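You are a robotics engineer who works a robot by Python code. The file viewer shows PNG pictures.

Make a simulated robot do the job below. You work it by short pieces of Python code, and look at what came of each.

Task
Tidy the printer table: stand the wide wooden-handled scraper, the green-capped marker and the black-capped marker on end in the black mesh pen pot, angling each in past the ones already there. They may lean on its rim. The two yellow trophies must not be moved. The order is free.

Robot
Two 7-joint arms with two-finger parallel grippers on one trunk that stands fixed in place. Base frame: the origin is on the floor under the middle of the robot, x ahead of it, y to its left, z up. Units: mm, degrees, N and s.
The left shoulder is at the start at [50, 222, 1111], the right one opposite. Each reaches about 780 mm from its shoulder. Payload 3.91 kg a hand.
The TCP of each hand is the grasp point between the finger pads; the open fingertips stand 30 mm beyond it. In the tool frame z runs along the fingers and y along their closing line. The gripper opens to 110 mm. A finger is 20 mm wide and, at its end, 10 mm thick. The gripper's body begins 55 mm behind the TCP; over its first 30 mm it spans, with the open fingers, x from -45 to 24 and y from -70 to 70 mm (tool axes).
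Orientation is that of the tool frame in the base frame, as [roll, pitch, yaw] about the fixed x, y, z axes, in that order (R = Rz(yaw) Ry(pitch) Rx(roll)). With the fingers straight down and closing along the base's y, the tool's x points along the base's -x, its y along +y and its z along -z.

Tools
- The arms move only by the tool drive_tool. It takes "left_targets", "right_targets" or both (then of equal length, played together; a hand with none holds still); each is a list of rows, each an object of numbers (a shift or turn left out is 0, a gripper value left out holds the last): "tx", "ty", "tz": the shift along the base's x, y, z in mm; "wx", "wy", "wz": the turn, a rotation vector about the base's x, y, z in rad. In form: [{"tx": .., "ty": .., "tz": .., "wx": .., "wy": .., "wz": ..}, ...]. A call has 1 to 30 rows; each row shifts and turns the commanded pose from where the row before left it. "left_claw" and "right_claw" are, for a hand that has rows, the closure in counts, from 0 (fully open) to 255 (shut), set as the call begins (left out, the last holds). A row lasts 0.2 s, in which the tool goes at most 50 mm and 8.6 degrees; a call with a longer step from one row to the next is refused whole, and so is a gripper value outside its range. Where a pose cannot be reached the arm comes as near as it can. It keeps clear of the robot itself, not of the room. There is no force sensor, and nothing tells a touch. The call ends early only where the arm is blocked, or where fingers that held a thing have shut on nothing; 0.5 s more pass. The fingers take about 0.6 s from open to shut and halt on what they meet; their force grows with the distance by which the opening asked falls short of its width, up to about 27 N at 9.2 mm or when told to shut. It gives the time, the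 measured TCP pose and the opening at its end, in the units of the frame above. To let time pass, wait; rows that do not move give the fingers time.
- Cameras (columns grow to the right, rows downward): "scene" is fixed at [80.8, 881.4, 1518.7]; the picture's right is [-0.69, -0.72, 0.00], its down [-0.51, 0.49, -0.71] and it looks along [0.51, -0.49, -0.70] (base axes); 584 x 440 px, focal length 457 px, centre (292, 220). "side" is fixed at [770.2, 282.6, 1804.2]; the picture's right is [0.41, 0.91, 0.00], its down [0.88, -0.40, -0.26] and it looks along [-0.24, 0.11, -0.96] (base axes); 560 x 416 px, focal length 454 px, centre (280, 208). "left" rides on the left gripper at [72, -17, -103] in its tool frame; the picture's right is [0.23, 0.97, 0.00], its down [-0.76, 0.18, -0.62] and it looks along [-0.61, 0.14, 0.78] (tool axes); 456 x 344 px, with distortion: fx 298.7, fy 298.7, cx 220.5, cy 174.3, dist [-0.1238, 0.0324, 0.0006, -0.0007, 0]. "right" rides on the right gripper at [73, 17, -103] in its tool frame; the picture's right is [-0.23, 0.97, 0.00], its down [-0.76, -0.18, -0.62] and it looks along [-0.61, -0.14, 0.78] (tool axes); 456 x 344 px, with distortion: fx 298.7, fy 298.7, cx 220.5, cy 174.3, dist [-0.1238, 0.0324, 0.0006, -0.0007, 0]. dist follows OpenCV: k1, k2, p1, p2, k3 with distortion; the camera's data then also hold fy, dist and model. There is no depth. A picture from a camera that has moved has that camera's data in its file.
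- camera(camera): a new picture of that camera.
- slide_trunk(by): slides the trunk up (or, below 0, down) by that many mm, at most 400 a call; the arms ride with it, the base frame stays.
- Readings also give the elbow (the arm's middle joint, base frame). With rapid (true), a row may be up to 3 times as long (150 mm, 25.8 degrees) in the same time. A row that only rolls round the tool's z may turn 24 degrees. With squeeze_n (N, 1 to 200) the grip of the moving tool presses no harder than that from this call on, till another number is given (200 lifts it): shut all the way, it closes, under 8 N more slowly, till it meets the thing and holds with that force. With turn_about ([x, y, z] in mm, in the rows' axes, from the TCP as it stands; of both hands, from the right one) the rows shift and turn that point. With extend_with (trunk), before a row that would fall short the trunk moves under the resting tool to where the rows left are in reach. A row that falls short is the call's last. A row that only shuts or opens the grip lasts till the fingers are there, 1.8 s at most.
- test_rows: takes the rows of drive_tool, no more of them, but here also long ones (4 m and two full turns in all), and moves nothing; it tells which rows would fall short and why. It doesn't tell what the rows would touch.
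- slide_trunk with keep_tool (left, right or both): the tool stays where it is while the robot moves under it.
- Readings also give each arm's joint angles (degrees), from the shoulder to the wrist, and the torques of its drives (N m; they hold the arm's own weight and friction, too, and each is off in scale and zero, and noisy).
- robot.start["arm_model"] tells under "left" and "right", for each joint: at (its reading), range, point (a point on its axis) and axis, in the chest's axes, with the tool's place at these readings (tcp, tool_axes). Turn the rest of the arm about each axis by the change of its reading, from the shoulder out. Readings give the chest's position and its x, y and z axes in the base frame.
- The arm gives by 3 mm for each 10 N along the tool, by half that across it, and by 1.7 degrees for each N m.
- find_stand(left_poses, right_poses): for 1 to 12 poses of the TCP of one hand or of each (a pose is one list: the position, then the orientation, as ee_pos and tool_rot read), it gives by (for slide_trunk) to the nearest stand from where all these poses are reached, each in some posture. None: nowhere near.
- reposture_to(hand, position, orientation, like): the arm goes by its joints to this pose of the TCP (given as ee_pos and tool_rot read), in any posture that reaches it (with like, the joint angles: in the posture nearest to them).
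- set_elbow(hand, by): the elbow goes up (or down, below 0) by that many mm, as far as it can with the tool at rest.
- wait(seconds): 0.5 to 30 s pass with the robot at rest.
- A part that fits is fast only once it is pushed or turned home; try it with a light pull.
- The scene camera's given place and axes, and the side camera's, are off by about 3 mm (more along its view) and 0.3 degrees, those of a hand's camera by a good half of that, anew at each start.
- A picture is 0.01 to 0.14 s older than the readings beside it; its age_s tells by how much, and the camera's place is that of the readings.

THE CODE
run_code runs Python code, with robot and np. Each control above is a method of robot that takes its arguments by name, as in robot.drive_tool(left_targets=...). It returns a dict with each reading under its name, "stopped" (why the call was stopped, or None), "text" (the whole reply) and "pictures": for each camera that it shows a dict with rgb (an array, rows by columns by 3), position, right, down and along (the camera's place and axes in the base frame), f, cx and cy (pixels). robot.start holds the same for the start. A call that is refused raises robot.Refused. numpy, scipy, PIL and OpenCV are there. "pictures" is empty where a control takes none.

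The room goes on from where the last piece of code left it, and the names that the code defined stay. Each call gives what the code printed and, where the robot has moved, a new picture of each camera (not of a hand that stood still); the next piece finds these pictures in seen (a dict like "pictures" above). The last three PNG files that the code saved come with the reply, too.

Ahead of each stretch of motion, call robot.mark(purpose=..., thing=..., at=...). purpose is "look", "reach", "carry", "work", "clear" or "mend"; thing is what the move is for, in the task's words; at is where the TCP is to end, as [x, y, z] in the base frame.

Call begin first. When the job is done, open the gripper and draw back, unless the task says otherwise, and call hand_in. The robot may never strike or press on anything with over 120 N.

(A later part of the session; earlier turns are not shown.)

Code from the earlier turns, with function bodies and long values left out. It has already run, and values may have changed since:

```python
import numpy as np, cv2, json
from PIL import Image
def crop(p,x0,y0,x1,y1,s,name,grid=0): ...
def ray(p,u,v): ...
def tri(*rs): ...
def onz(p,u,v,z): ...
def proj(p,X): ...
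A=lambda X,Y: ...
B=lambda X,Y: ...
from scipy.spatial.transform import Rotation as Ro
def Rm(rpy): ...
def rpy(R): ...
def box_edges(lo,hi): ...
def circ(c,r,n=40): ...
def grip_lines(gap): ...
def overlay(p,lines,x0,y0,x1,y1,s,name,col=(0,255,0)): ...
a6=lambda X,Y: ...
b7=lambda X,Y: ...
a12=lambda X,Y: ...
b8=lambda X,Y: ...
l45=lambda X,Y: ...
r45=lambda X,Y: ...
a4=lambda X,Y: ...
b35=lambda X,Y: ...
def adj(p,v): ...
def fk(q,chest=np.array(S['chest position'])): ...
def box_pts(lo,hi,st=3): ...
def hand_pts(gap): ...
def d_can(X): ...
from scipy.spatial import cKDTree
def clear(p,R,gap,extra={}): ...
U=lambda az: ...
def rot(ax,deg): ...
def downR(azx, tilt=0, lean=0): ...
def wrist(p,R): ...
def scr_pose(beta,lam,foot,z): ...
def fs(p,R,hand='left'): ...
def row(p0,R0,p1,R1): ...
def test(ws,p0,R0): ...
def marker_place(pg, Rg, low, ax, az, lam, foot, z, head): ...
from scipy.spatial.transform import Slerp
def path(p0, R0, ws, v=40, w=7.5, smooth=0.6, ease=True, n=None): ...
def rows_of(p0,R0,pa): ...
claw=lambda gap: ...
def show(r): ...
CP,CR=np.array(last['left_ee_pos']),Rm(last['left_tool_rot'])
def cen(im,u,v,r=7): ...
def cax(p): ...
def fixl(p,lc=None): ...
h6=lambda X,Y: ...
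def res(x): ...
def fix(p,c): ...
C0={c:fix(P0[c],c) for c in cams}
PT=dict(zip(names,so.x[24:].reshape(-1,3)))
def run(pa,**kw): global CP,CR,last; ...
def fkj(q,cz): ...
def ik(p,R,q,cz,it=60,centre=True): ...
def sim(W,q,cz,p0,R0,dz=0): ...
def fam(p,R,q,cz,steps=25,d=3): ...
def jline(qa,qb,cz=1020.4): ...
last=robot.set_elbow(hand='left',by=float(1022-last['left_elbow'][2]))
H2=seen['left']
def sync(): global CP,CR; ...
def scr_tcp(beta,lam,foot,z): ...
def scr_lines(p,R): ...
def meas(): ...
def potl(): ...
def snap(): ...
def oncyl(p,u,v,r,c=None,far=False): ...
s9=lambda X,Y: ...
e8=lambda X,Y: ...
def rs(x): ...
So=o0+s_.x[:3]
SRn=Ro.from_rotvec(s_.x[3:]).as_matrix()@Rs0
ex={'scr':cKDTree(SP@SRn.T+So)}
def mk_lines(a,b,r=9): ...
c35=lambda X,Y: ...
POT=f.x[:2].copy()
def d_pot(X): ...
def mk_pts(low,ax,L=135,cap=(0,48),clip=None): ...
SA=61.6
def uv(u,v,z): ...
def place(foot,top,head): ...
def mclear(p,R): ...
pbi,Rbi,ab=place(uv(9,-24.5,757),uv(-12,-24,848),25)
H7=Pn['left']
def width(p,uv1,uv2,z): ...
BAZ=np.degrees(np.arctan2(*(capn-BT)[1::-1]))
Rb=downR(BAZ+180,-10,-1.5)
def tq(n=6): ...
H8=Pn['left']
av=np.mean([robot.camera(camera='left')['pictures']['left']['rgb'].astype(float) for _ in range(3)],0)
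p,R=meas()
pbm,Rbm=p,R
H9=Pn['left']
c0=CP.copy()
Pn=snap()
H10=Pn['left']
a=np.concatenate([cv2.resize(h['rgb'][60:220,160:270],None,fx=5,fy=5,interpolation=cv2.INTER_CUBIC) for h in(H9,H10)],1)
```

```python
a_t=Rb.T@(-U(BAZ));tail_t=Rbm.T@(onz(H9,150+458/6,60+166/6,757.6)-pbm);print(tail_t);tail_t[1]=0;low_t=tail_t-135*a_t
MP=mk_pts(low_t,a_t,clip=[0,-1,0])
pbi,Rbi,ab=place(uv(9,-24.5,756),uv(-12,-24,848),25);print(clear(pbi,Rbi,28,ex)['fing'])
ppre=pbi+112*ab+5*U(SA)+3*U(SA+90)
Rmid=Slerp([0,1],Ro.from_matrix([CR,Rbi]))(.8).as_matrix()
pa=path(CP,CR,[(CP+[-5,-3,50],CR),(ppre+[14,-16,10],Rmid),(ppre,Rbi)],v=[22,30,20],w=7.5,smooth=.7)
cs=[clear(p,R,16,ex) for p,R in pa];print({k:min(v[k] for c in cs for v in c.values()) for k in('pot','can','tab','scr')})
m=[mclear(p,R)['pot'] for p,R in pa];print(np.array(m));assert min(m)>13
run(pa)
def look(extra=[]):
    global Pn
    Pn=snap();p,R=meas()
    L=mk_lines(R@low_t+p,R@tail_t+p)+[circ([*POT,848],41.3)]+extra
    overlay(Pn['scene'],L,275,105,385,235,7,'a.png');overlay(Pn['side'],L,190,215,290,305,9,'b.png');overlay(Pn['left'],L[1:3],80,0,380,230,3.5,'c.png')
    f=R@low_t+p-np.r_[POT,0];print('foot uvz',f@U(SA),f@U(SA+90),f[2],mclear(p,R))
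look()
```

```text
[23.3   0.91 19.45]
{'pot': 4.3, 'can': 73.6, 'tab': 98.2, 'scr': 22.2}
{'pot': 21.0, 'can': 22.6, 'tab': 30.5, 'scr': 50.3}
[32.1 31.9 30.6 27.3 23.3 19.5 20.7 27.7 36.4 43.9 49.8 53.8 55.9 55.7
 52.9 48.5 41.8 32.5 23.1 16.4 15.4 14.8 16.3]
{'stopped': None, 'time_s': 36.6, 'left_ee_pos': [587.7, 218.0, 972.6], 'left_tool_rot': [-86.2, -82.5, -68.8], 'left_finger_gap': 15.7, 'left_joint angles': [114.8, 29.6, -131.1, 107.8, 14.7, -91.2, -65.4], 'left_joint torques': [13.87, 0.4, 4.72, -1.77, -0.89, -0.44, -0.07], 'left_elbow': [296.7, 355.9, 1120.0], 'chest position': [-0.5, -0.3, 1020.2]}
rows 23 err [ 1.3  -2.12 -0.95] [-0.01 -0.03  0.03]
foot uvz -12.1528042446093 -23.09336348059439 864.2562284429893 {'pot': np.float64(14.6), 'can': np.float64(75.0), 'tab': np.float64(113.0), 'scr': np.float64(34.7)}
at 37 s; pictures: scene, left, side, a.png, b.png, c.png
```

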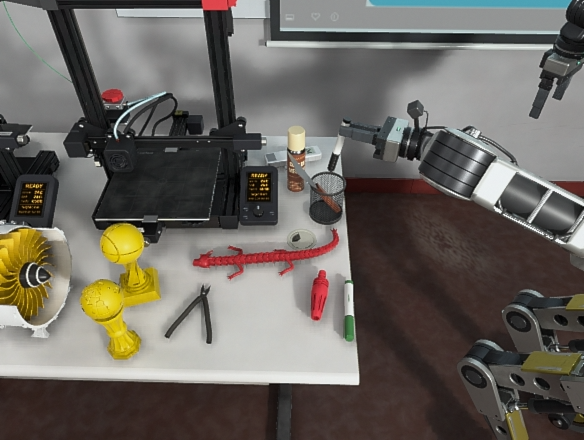

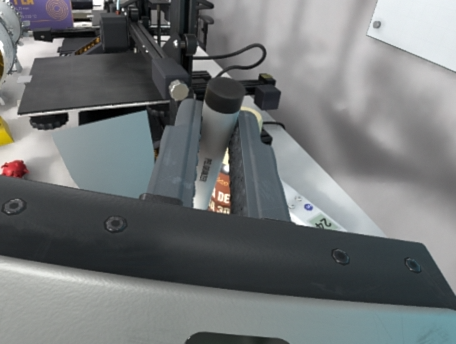

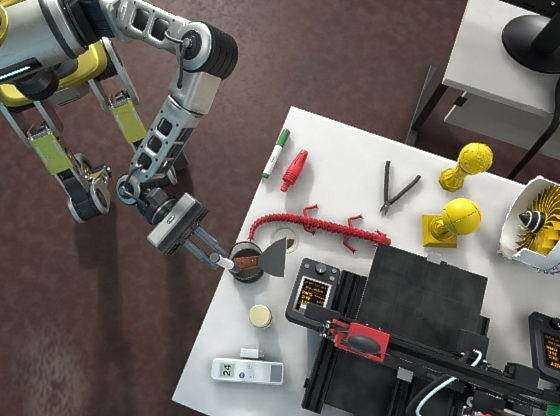

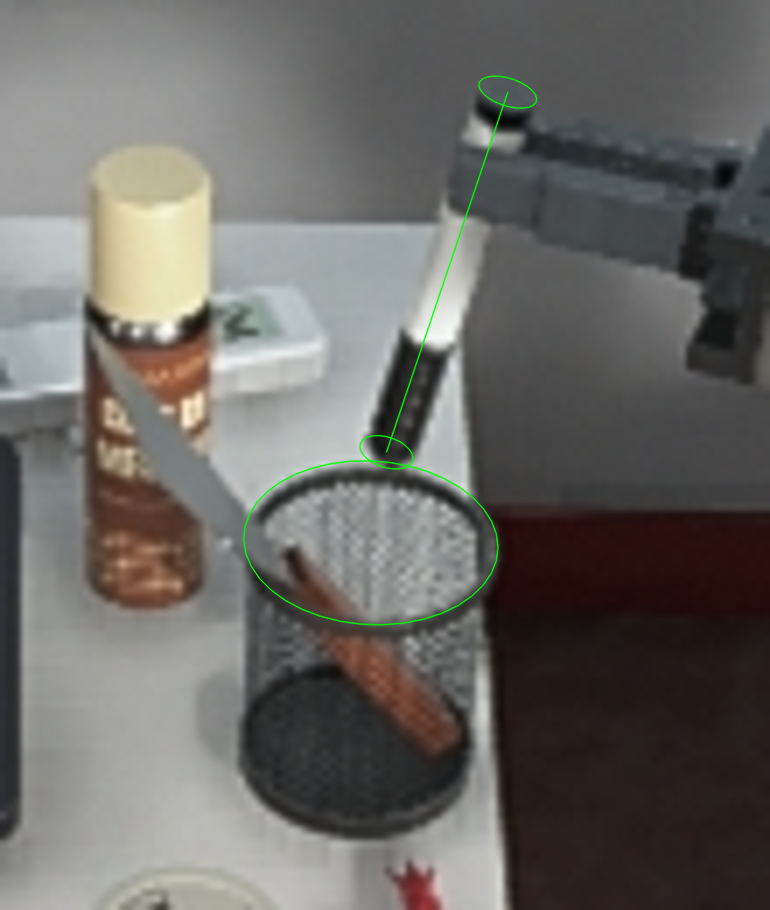

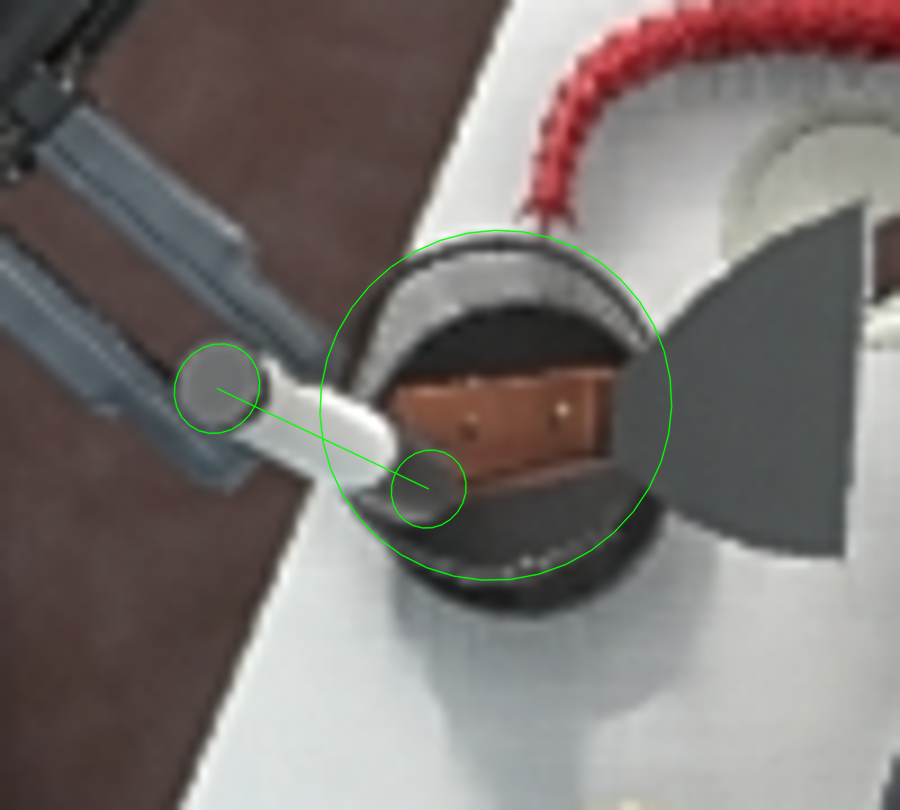

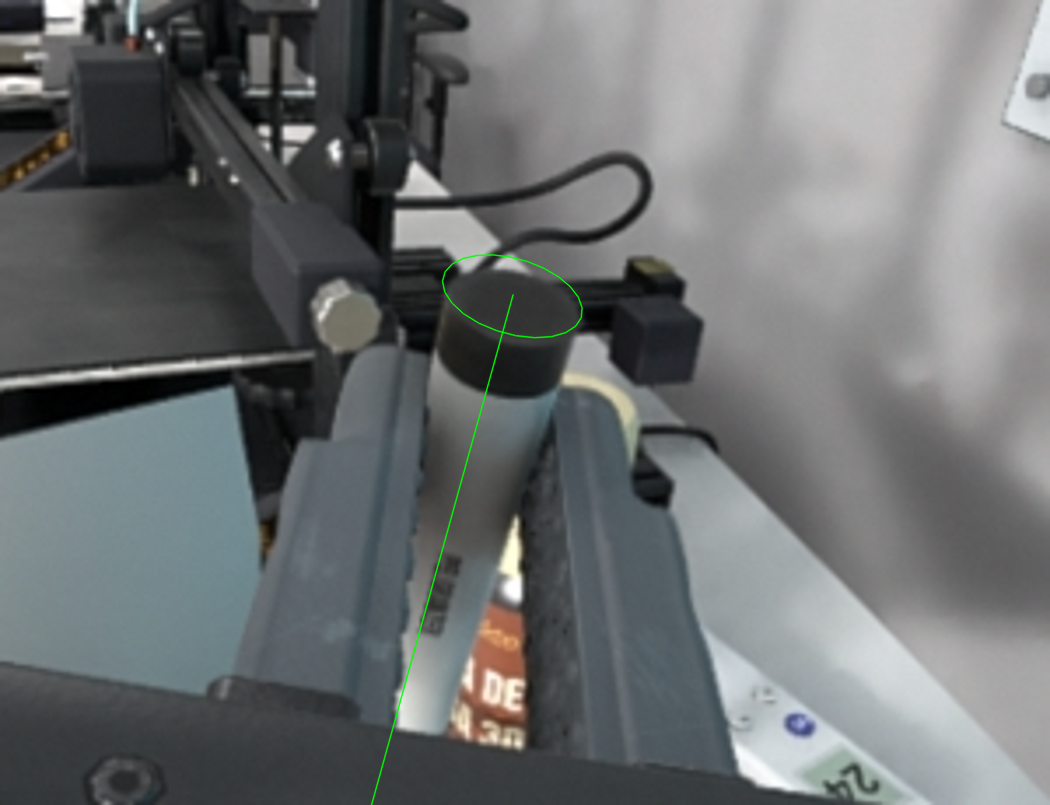

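```python
print((proj(Pn['side'],np.array([[41.9,0,6.5],[83.6,0,6.5]])@SRn.T+So)-[190,215])*9)
e=meas()[0]-CP
tgt=pbi-0.7*e+1.5*U(SA)
pa=[(tgt+s*ab+k*U(SA),Rbi) for s,k in[(100,5),(82,4),(64,2),(47,0.5),(32,0),(18,0),(7,0),(0,0)]]
print([(float(mclear(p+e,R)['pot']),float(mclear(p+e,R)['scr'])) for p,R in pa])
run(pa)
look()
print(clear(*meas(),28,ex)['fing'])
```

```text
[[482.64 427.69]
 [564.07 412.92]]
[(5.2, 24.9), (3.5, 13.4), (2.9, 4.9), (2.2, 4.4), (3.0, 3.7), (2.9, 3.9), (2.5, 3.8), (2.0, 3.9)]
{'stopped': None, 'time_s': 38.7, 'left_ee_pos': [598.0, 236.9, 865.7], 'left_tool_rot': [-86.4, -82.5, -68.4], 'left_finger_gap': 15.7, 'left_joint angles': [93.5, 32.0, -125.7, 98.3, -1.9, -91.0, -63.5], 'left_joint torques': [14.05, 0.51, 5.15, -0.74, -0.81, -0.53, -0.04], 'left_elbow': [310.1, 367.7, 1025.6], 'chest position': [0.6, 0.6, 1021.5]}
rows 8 err [-0.85 -1.84  0.68] [-0.02 -0.01  0.23]
foot uvz 9.385165913943954 -22.97873766729186 757.3367282198449 {'pot': np.float64(4.3), 'can': np.float64(66.0), 'tab': np.float64(6.0), 'scr': np.float64(1.6)}
{'pot': 5.4, 'can': 74.3, 'tab': 99.6, 'scr': 22.6}
at 39 s; pictures: scene, left, side, a.png, b.png, c.png
```

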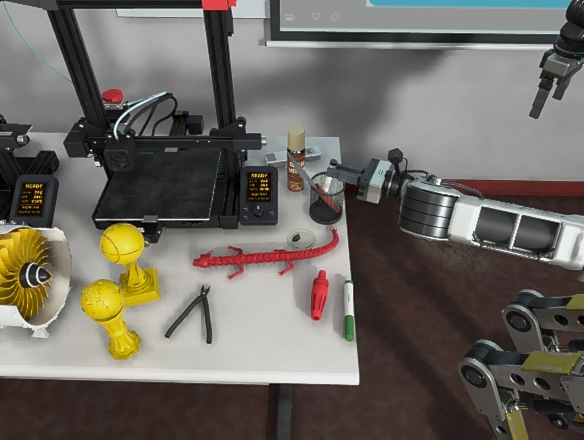

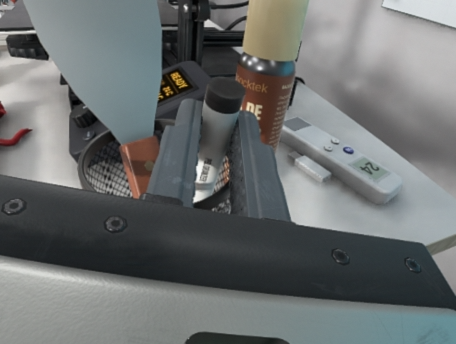

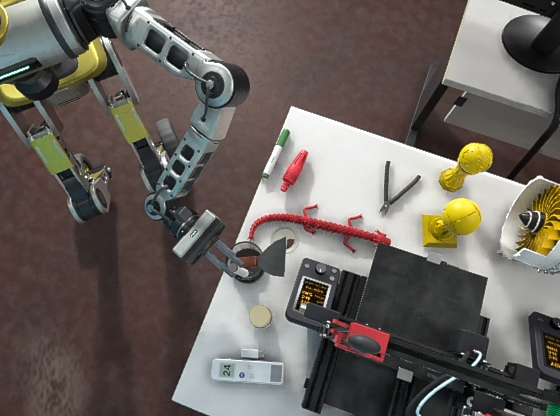

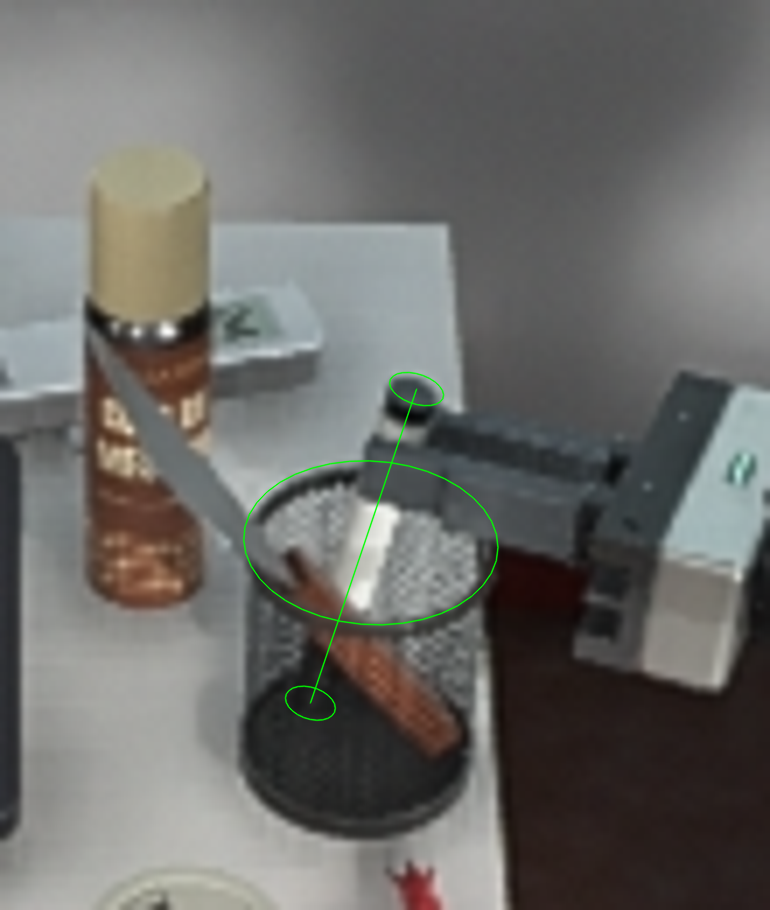

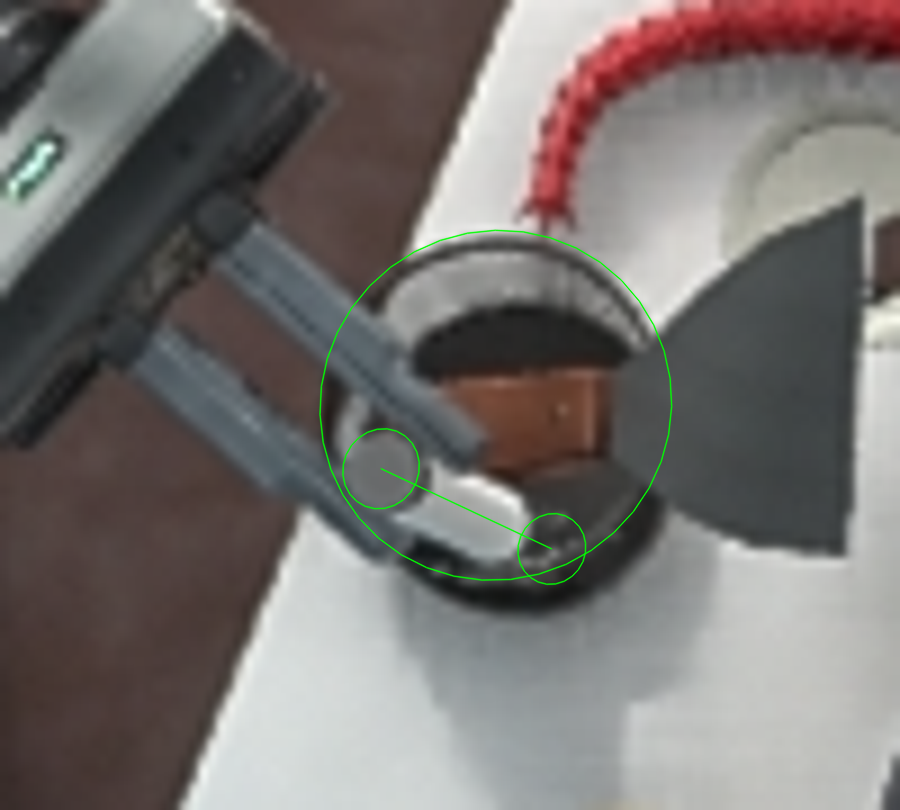

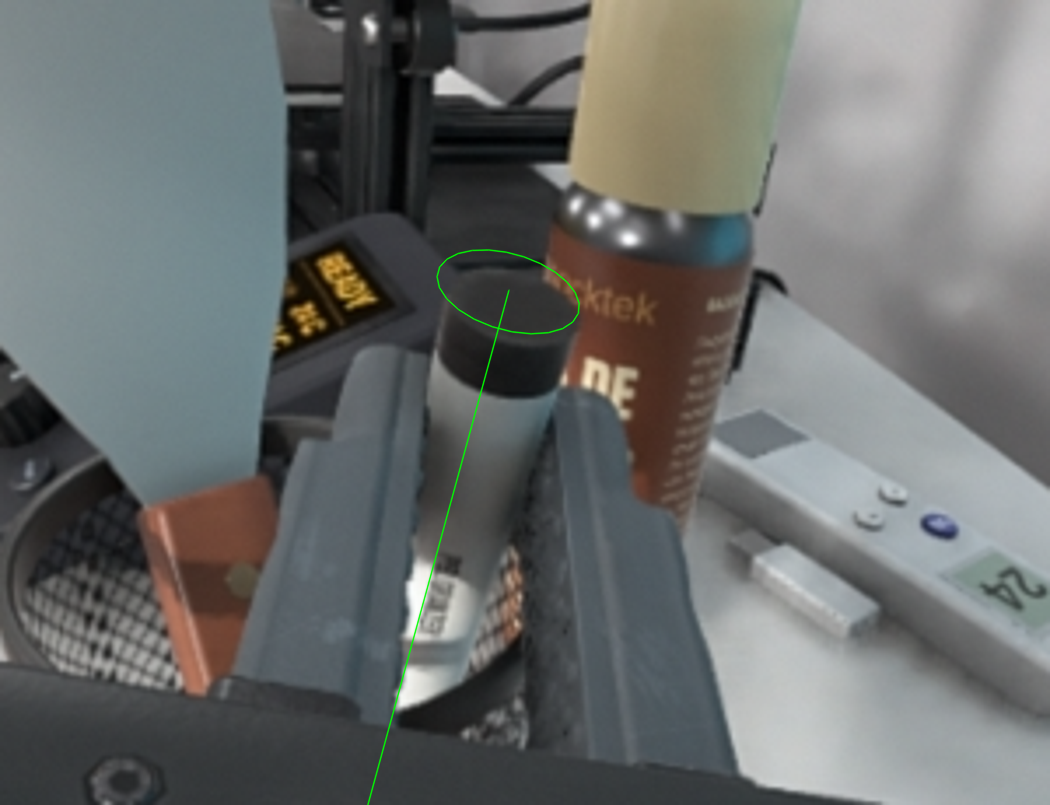

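```python
robot.mark(purpose='clear',thing='black-capped marker',at=[float(x) for x in CP-55*U(25)+[0,0,25]])
run([(CP+[0,0,-1],CR)],left_claw=claw(36))
Pn=snap()
crop(Pn['scene'],275,125,385,235,8,'a.png');crop(Pn['side'],190,215,290,305,9,'b.png')
```

```text
{'stopped': None, 'time_s': 39.3, 'left_ee_pos': [600.4, 238.0, 864.0], 'left_tool_rot': [-86.4, -82.6, -68.4], 'left_finger_gap': 35.3, 'left_joint angles': [93.3, 32.0, -125.7, 98.0, -2.0, -90.9, -63.4], 'left_joint torques': [13.54, 0.38, 4.7, -0.97, -0.94, -0.45, 0.01], 'left_elbow': [309.9, 366.1, 1025.6], 'chest position': [0.6, 0.6, 1021.5]}
rows 1 err [ 1.55 -0.74 -0.02] [-0.11 -0.04  0.23]
at 39 s; pictures: scene, left, side, a.png, b.png
```

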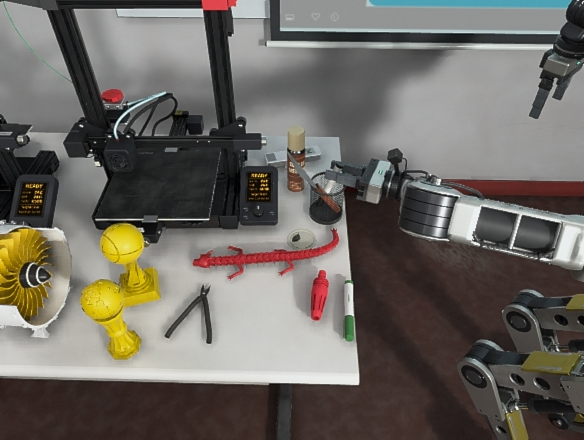

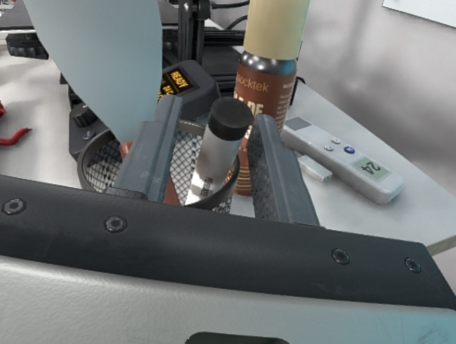

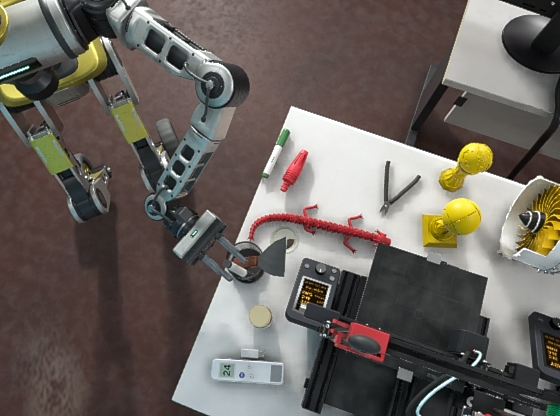

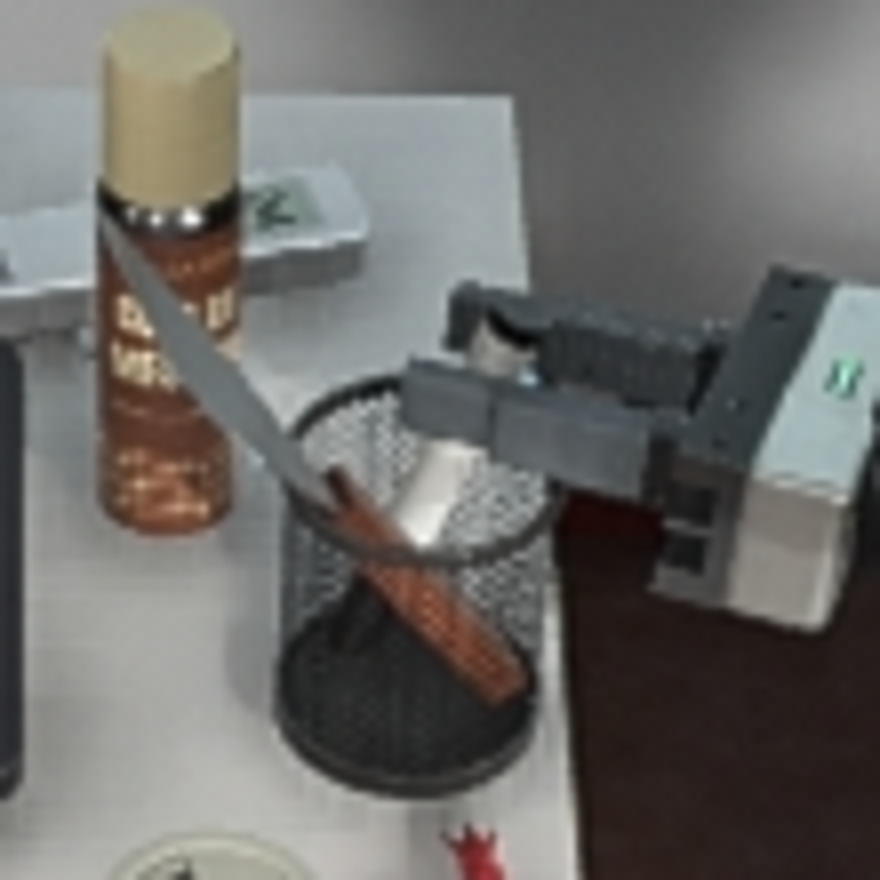

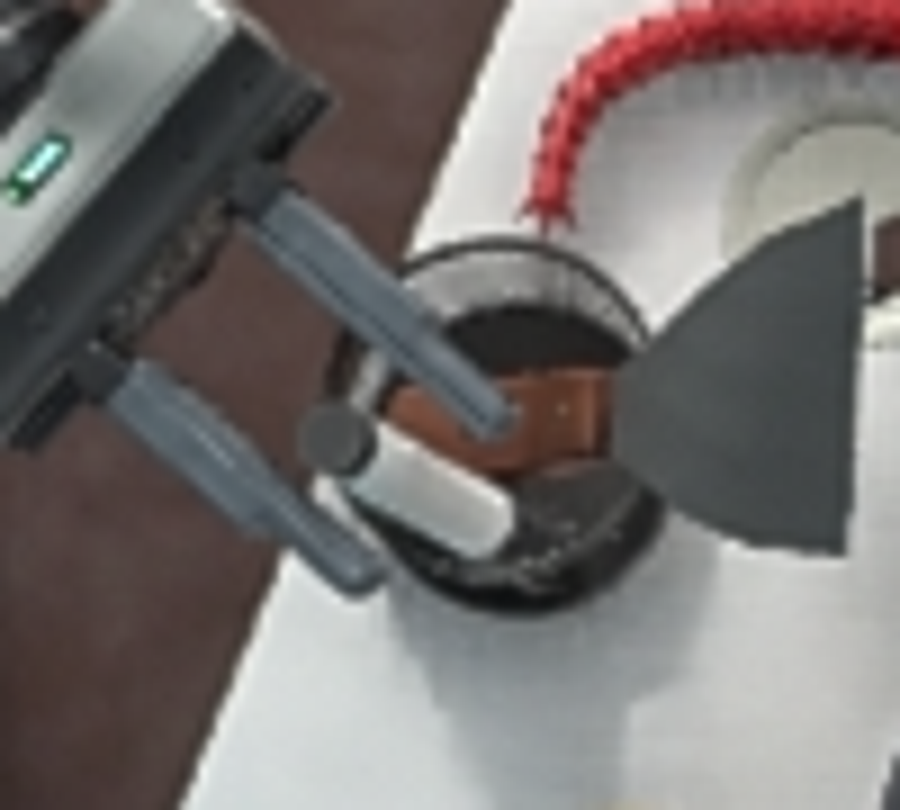

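```python
bt,_=tri(ray(Pn['side'],190+338/9,215+440/9),ray(Pn['left'],232,112));print(bt,_)
bm,_=tri(ray(Pn['side'],190+482/9,215+522/9),ray(Pn['scene'],275+412/8,125+535/8));print(bm,_,np.linalg.norm(bt-bm))
bax=(bt-bm)/np.linalg.norm(bt-bm);bf=bt-134.5*bax
touv=lambda X:np.array([(X[:2]-POT)@U(SA)[:2],(X[:2]-POT)@U(SA+90)[:2],X[2]])
print('black foot',touv(bf),'top',touv(bt),'lean',np.degrees(np.arccos(bax[2])))
ex['blk']=cKDTree(mk_pts(bf,bax))
print('green cap from H2',onz(fixl(H2),80,130,758.5),PT['gcap'],onz(C0['left'],*l45(561,270)[1:],758.5))
GT=np.r_[PT['gtail'][:2],757.6];GA=np.degrees(np.arctan2(*(PT['gcap']-PT['gtail'])[1::-1]));print(GT,GA)
Rgr=downR(GA,4);pgr=GT+20*U(GA)-22.9*Rgr[:,2];print(pgr,clear(pgr,Rgr,31)['fing'])
a_t=Rgr.T@(-U(GA));tail_t=Rgr.T@(GT-pgr);low_t=tail_t-135*a_t;print(a_t,tail_t,Rgr.T@U(GA-90))
MP=mk_pts(low_t,a_t,clip=[0,1,0])
for head in(15,25,35,45):
    pgi,Rgi,ag=place(uv(9,25.5,755),uv(-11,24.5,848),head);c=clear(pgi,Rgi,30,ex)
    print(head,mclear(pgi,Rgi),{k:min(v[k] for v in c.values()) for k in('pot','tab','scr','blk')})
pgi,Rgi,ag=place(uv(9,25.5,755),uv(-11,24.5,848),28)
w1=CP-50*U(25)+[0,0,22]
pa1=path(CP,CR,[(w1,CR)],v=30)
pa2=path(w1,CR,[(pgr+[0,0,85],Rgr),(pgr+[0,0,35],Rgr)],v=[38,28],w=8,smooth=.7)
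for p,R in pa1+pa2:
    c=clear(p,R,35,ex);print(p.round(0),wrist(p,R).round(0),{k:min(v[k] for v in c.values()) for k in('pot','tab','scr','blk')})
print(test(pa1+pa2+[(pgr,Rgr),(pgr+[0,0,60],Rgr),(pgi+115*ag,Rgi),(pgi,Rgi),(pgi-70*U(28)+[0,0,40],Rgi)],CP,CR))
```

```text
[606.  234.5 881.6] [1.2, 1.2]
[623.5 255.4 798.4] [0.8, 0.8] 87.55169901264057
black foot [  8.4  -25.03 753.79] top [-32.63 -16.65 881.6 ] lean 18.140541471301724
green cap from H2 [337.64 494.73 758.5 ] [335.96 493.16 761.74] [336.23 493.88 758.5 ]
[426.42 392.72 757.6 ] 132.01013159961082
[414.11 406.39 780.44] {'pot': 172.6, 'can': 299.9, 'tab': 0.8}
[-1.    0.   -0.07] [-19.95   0.    21.5 ] [0. 1. 0.]
15 {'pot': np.float64(0.5), 'can': np.float64(112.0), 'tab': np.float64(4.0), 'scr': np.float64(2.3), 'blk': np.float64(26.0)} {'pot': 4.4, 'tab': 9.2, 'scr': 31.7, 'blk': 10.2}
25 {'pot': np.float64(-0.1), 'can': np.float64(112.0), 'tab': np.float64(4.0), 'scr': np.float64(2.3), 'blk': np.float64(26.0)} {'pot': 4.5, 'tab': 5.7, 'scr': 34.0, 'blk': 8.7}
35 {'pot': np.float64(-0.4), 'can': np.float64(112.0), 'tab': np.float64(4.0), 'scr': np.float64(2.3), 'blk': np.float64(26.1)} {'pot': 4.5, 'tab': 2.9, 'scr': 36.3, 'blk': 9.3}
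45 {'pot': np.float64(-0.5), 'can': np.float64(112.0), 'tab': np.float64(4.0), 'scr': np.float64(2.3), 'blk': np.float64(26.0)} {'pot': 4.5, 'tab': 1.0, 'scr': 35.4, 'blk': 10.0}
[588. 233. 870.] [415. 153. 868.] {'pot': 9.1, 'tab': 68.7, 'scr': 30.1, 'blk': 3.7}
[565. 223. 881.] [393. 143. 879.] {'pot': 22.2, 'tab': 79.7, 'scr': 53.5, 'blk': 7.8}
[554. 218. 886.] [381. 138. 884.] {'pot': 30.1, 'tab': 85.2, 'scr': 66.1, 'blk': 18.3}
[549. 223. 885.] [381. 135. 889.] {'pot': 28.0, 'tab': 89.6, 'scr': 65.2, 'blk': 17.3}
[541. 234. 884.] [382. 133. 900.] {'pot': 24.1, 'tab': 95.1, 'scr': 65.8, 'blk': 17.5}
[533. 245. 883.] [383. 132. 911.] {'pot': 21.9, 'tab': 97.5, 'scr': 67.2, 'blk': 24.5}
[525. 256. 882.] [386. 133. 924.] {'pot': 21.0, 'tab': 100.5, 'scr': 64.3, 'blk': 37.0}
[517. 267. 881.] [390. 137. 937.] {'pot': 21.1, 'tab': 104.3, 'scr': 62.6, 'blk': 50.7}
[509. 278. 879.] [395. 144. 951.] {'pot': 24.8, 'tab': 103.6, 'scr': 64.5, 'blk': 65.0}
[501. 289. 878.] [400. 153. 965.] {'pot': 32.9, 'tab': 99.4, 'scr': 70.1, 'blk': 77.5}
[493. 300. 877.] [406. 165. 978.] {'pot': 44.1, 'tab': 95.7, 'scr': 76.0, 'blk': 83.5}
[484. 311. 876.] [411. 180. 992.] {'pot': 56.9, 'tab': 92.4, 'scr': 84.8, 'blk': 86.4}
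[476. 322. 875.] [ 416.  197. 1004.] {'pot': 70.7, 'tab': 89.6, 'scr': 94.4, 'blk': 93.0}
[468. 333. 873.] [ 421.  217. 1016.] {'pot': 83.8, 'tab': 87.3, 'scr': 105.1, 'blk': 102.9}
[460. 344. 872.] [ 424.  239. 1026.] {'pot': 95.3, 'tab': 85.5, 'scr': 108.2, 'blk': 115.9}
[452. 355. 871.] [ 427.  263. 1035.] {'pot': 104.4, 'tab': 84.4, 'scr': 106.5, 'blk': 131.5}
[444. 366. 870.] [ 429.  289. 1043.] {'pot': 115.8, 'tab': 83.7, 'scr': 108.2, 'blk': 148.1}
[436. 377. 869.] [ 430.  317. 1049.] {'pot': 127.1, 'tab': 83.6, 'scr': 114.3, 'blk': 160.5}
[428. 388. 867.] [ 428.  346. 1053.] {'pot': 138.2, 'tab': 84.0, 'scr': 124.4, 'blk': 174.9}
[420. 398. 864.] [ 426.  374. 1053.] {'pot': 149.3, 'tab': 83.0, 'scr': 136.0, 'blk': 189.6}
[415. 405. 852.] [ 424.  392. 1042.] {'pot': 152.8, 'tab': 72.3, 'scr': 144.3, 'blk': 197.9}
[414. 406. 829.] [ 423.  396. 1018.] {'pot': 147.4, 'tab': 49.2, 'scr': 145.4, 'blk': 198.4}
[414. 406. 815.] [ 423.  397. 1005.] {'pot': 144.8, 'tab': 35.8, 'scr': 146.0, 'blk': 197.7}
every row is in reach
at 39 s; pictures: scene, side
```

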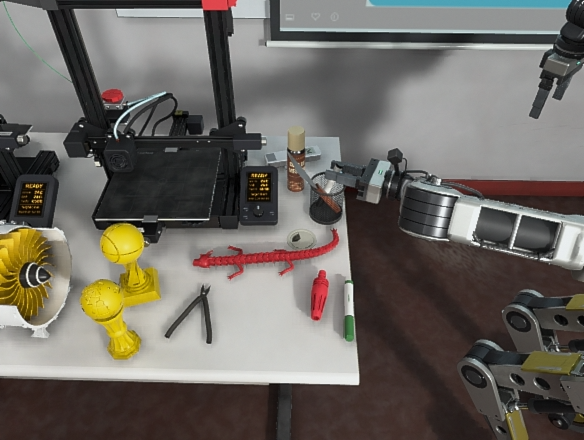

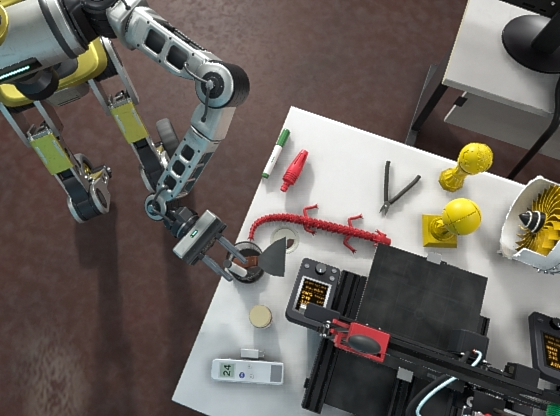

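```python
w1=CP-56*U(25)+2*U(-65)+[0,0,20]
robot.mark(purpose='clear',thing='black-capped marker',at=[float(x) for x in w1])
run(path(CP,CR,[(w1,CR)],v=32),left_claw=claw(42))
robot.mark(purpose='reach',thing='green-capped marker',at=[float(x) for x in pgr])
pa=path(CP,CR,[(pgr+[0,0,85],Rgr),(pgr+[0,0,30],Rgr)],v=[38,28],w=8,smooth=.7)
run(pa,left_claw=claw(33))
Pn=snap();p,R=meas();H11=Pn['left']
overlay(H11,mk_lines(GT,GT+135*U(GA)+[0,0,1],8.6),80,0,380,230,3.5,'c.png')
crop(Pn['scene'],275,125,385,235,8,'a.png');crop(Pn['side'],190,215,290,305,9,'b.png')
```

```text
{'stopped': None, 'time_s': 40.4, 'left_ee_pos': [548.6, 212.4, 885.6], 'left_tool_rot': [-86.9, -82.6, -68.2], 'left_finger_gap': 41.7, 'left_joint angles': [95.1, 32.8, -124.1, 110.7, -0.9, -102.0, -66.0], 'left_joint torques': [12.58, 0.01, 5.01, -0.03, -0.94, -0.57, -0.08], 'left_elbow': [309.7, 366.2, 1032.5], 'chest position': [0.6, 0.6, 1021.5]}
rows 3 err [-0.34 -0.86  1.58] [-0.14  0.02 -0.06]
{'stopped': None, 'time_s': 44.8, 'left_ee_pos': [414.6, 406.7, 809.5], 'left_tool_rot': [179.9, -4.3, 131.9], 'left_finger_gap': 33.6, 'left_joint angles': [83.0, 72.9, -85.4, 98.5, 86.0, -92.2, -22.6], 'left_joint torques': [9.36, 1.74, 5.76, 0.26, -0.14, -0.02, -0.05], 'left_elbow': [155.0, 502.9, 1011.9], 'chest position': [-0.1, 0.8, 1018.7]}
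rows 20 err [ 0.49  0.31 -0.94] [ 0.29  0.13 -0.12]
at 45 s; pictures: scene, left, side, c.png, a.png, b.png
```

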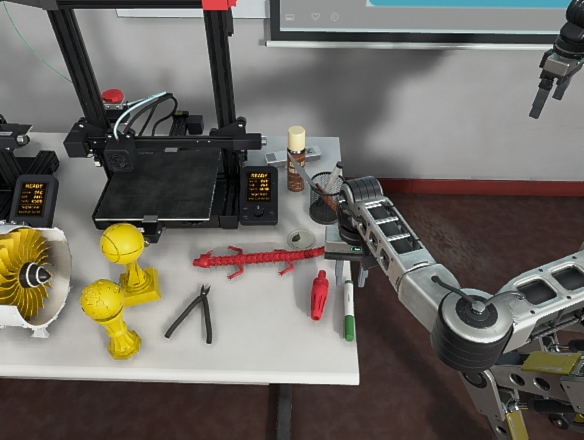

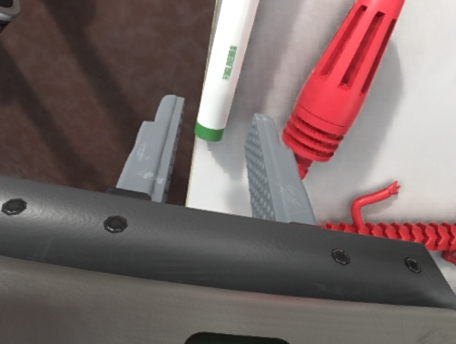

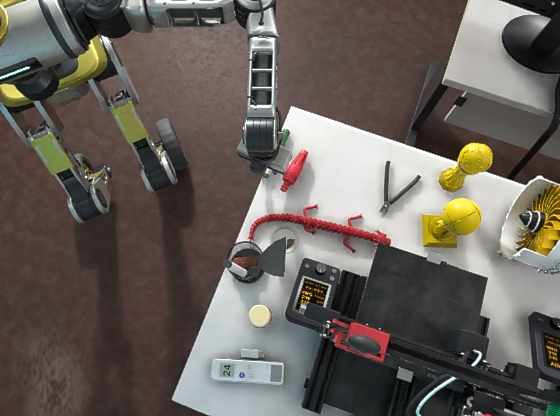

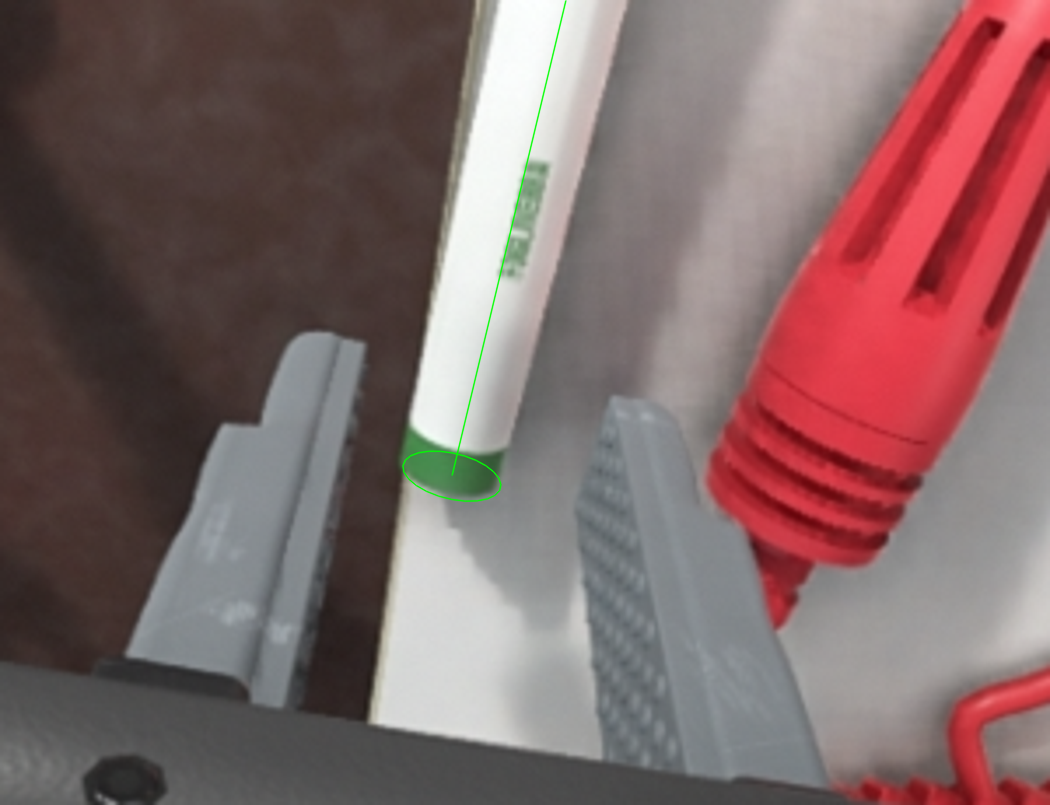

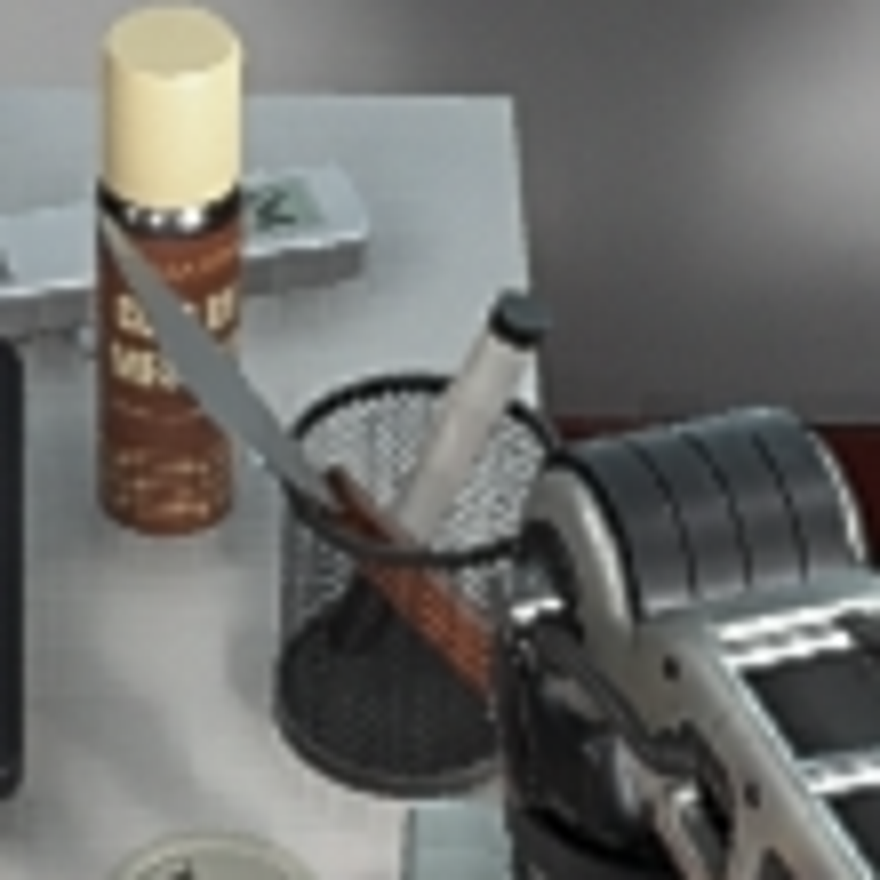

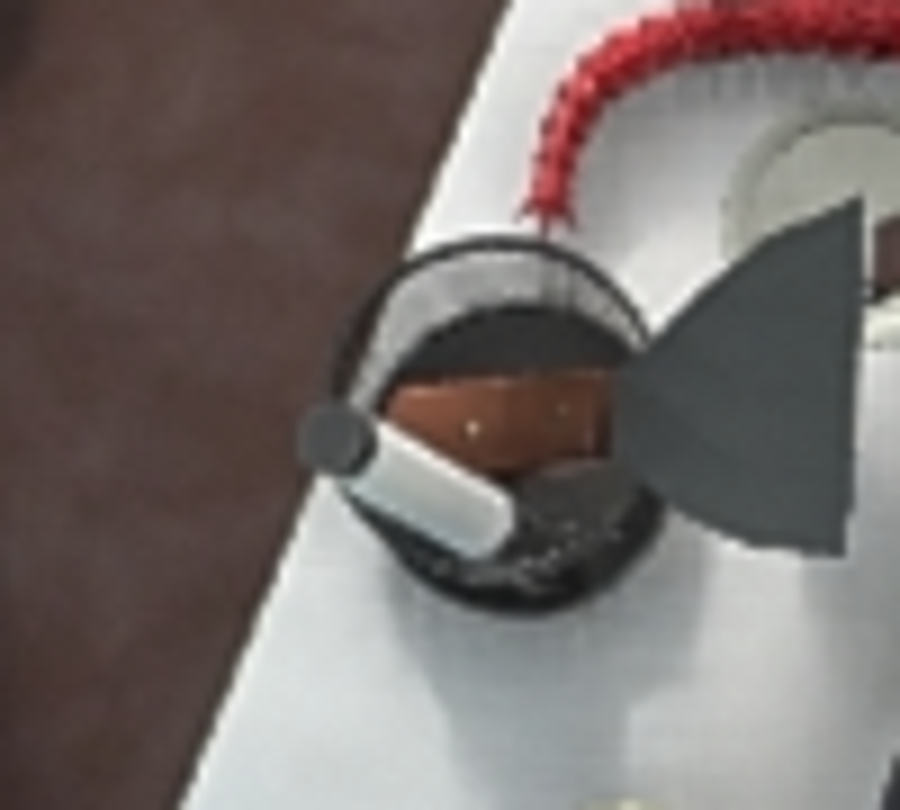

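```python
g=pgr+[-.3,-.2,.3]
run([(g+[0,0,h],Rgr) for h in(16,5,0)])
assert last['left_ee_pos'][2]<781.6
run([(CP,CR)],left_claw=255)
Pn=snap();pgm,Rgm=meas();H12=Pn['left']
overlay(H12,mk_lines(GT,GT+135*U(GA)+[0,0,1],8.6),80,0,380,230,3.5,'c.png')
```

```text
{'stopped': None, 'time_s': 45.9, 'left_ee_pos': [414.9, 405.3, 780.5], 'left_tool_rot': [179.8, -4.2, 131.9], 'left_finger_gap': 33.6, 'left_joint angles': [79.6, 72.5, -86.6, 97.9, 84.3, -87.9, -22.5], 'left_joint torques': [9.31, 2.15, 5.84, 0.45, -0.09, -0.08, 0.0], 'left_elbow': [155.2, 502.9, 1004.7], 'chest position': [-0.1, 0.8, 1018.7]}
rows 3 err [ 1.09 -0.89 -0.24] [ 0.28 -0.01 -0.12]
{'stopped': None, 'time_s': 46.4, 'left_ee_pos': [414.9, 405.3, 780.5], 'left_tool_rot': [179.8, -4.2, 131.9], 'left_finger_gap': 15.6, 'left_joint angles': [79.6, 72.5, -86.6, 97.9, 84.3, -87.9, -22.5], 'left_joint torques': [9.25, 2.27, 5.7, 0.09, -0.08, -0.07, -0.05], 'left_elbow': [155.2, 502.9, 1004.7], 'chest position': [-0.1, 0.8, 1018.7]}
rows 1 err [ 1.09 -0.89 -0.24] [ 0.28 -0.01 -0.12]
at 46 s; pictures: scene, left, side, c.png
```

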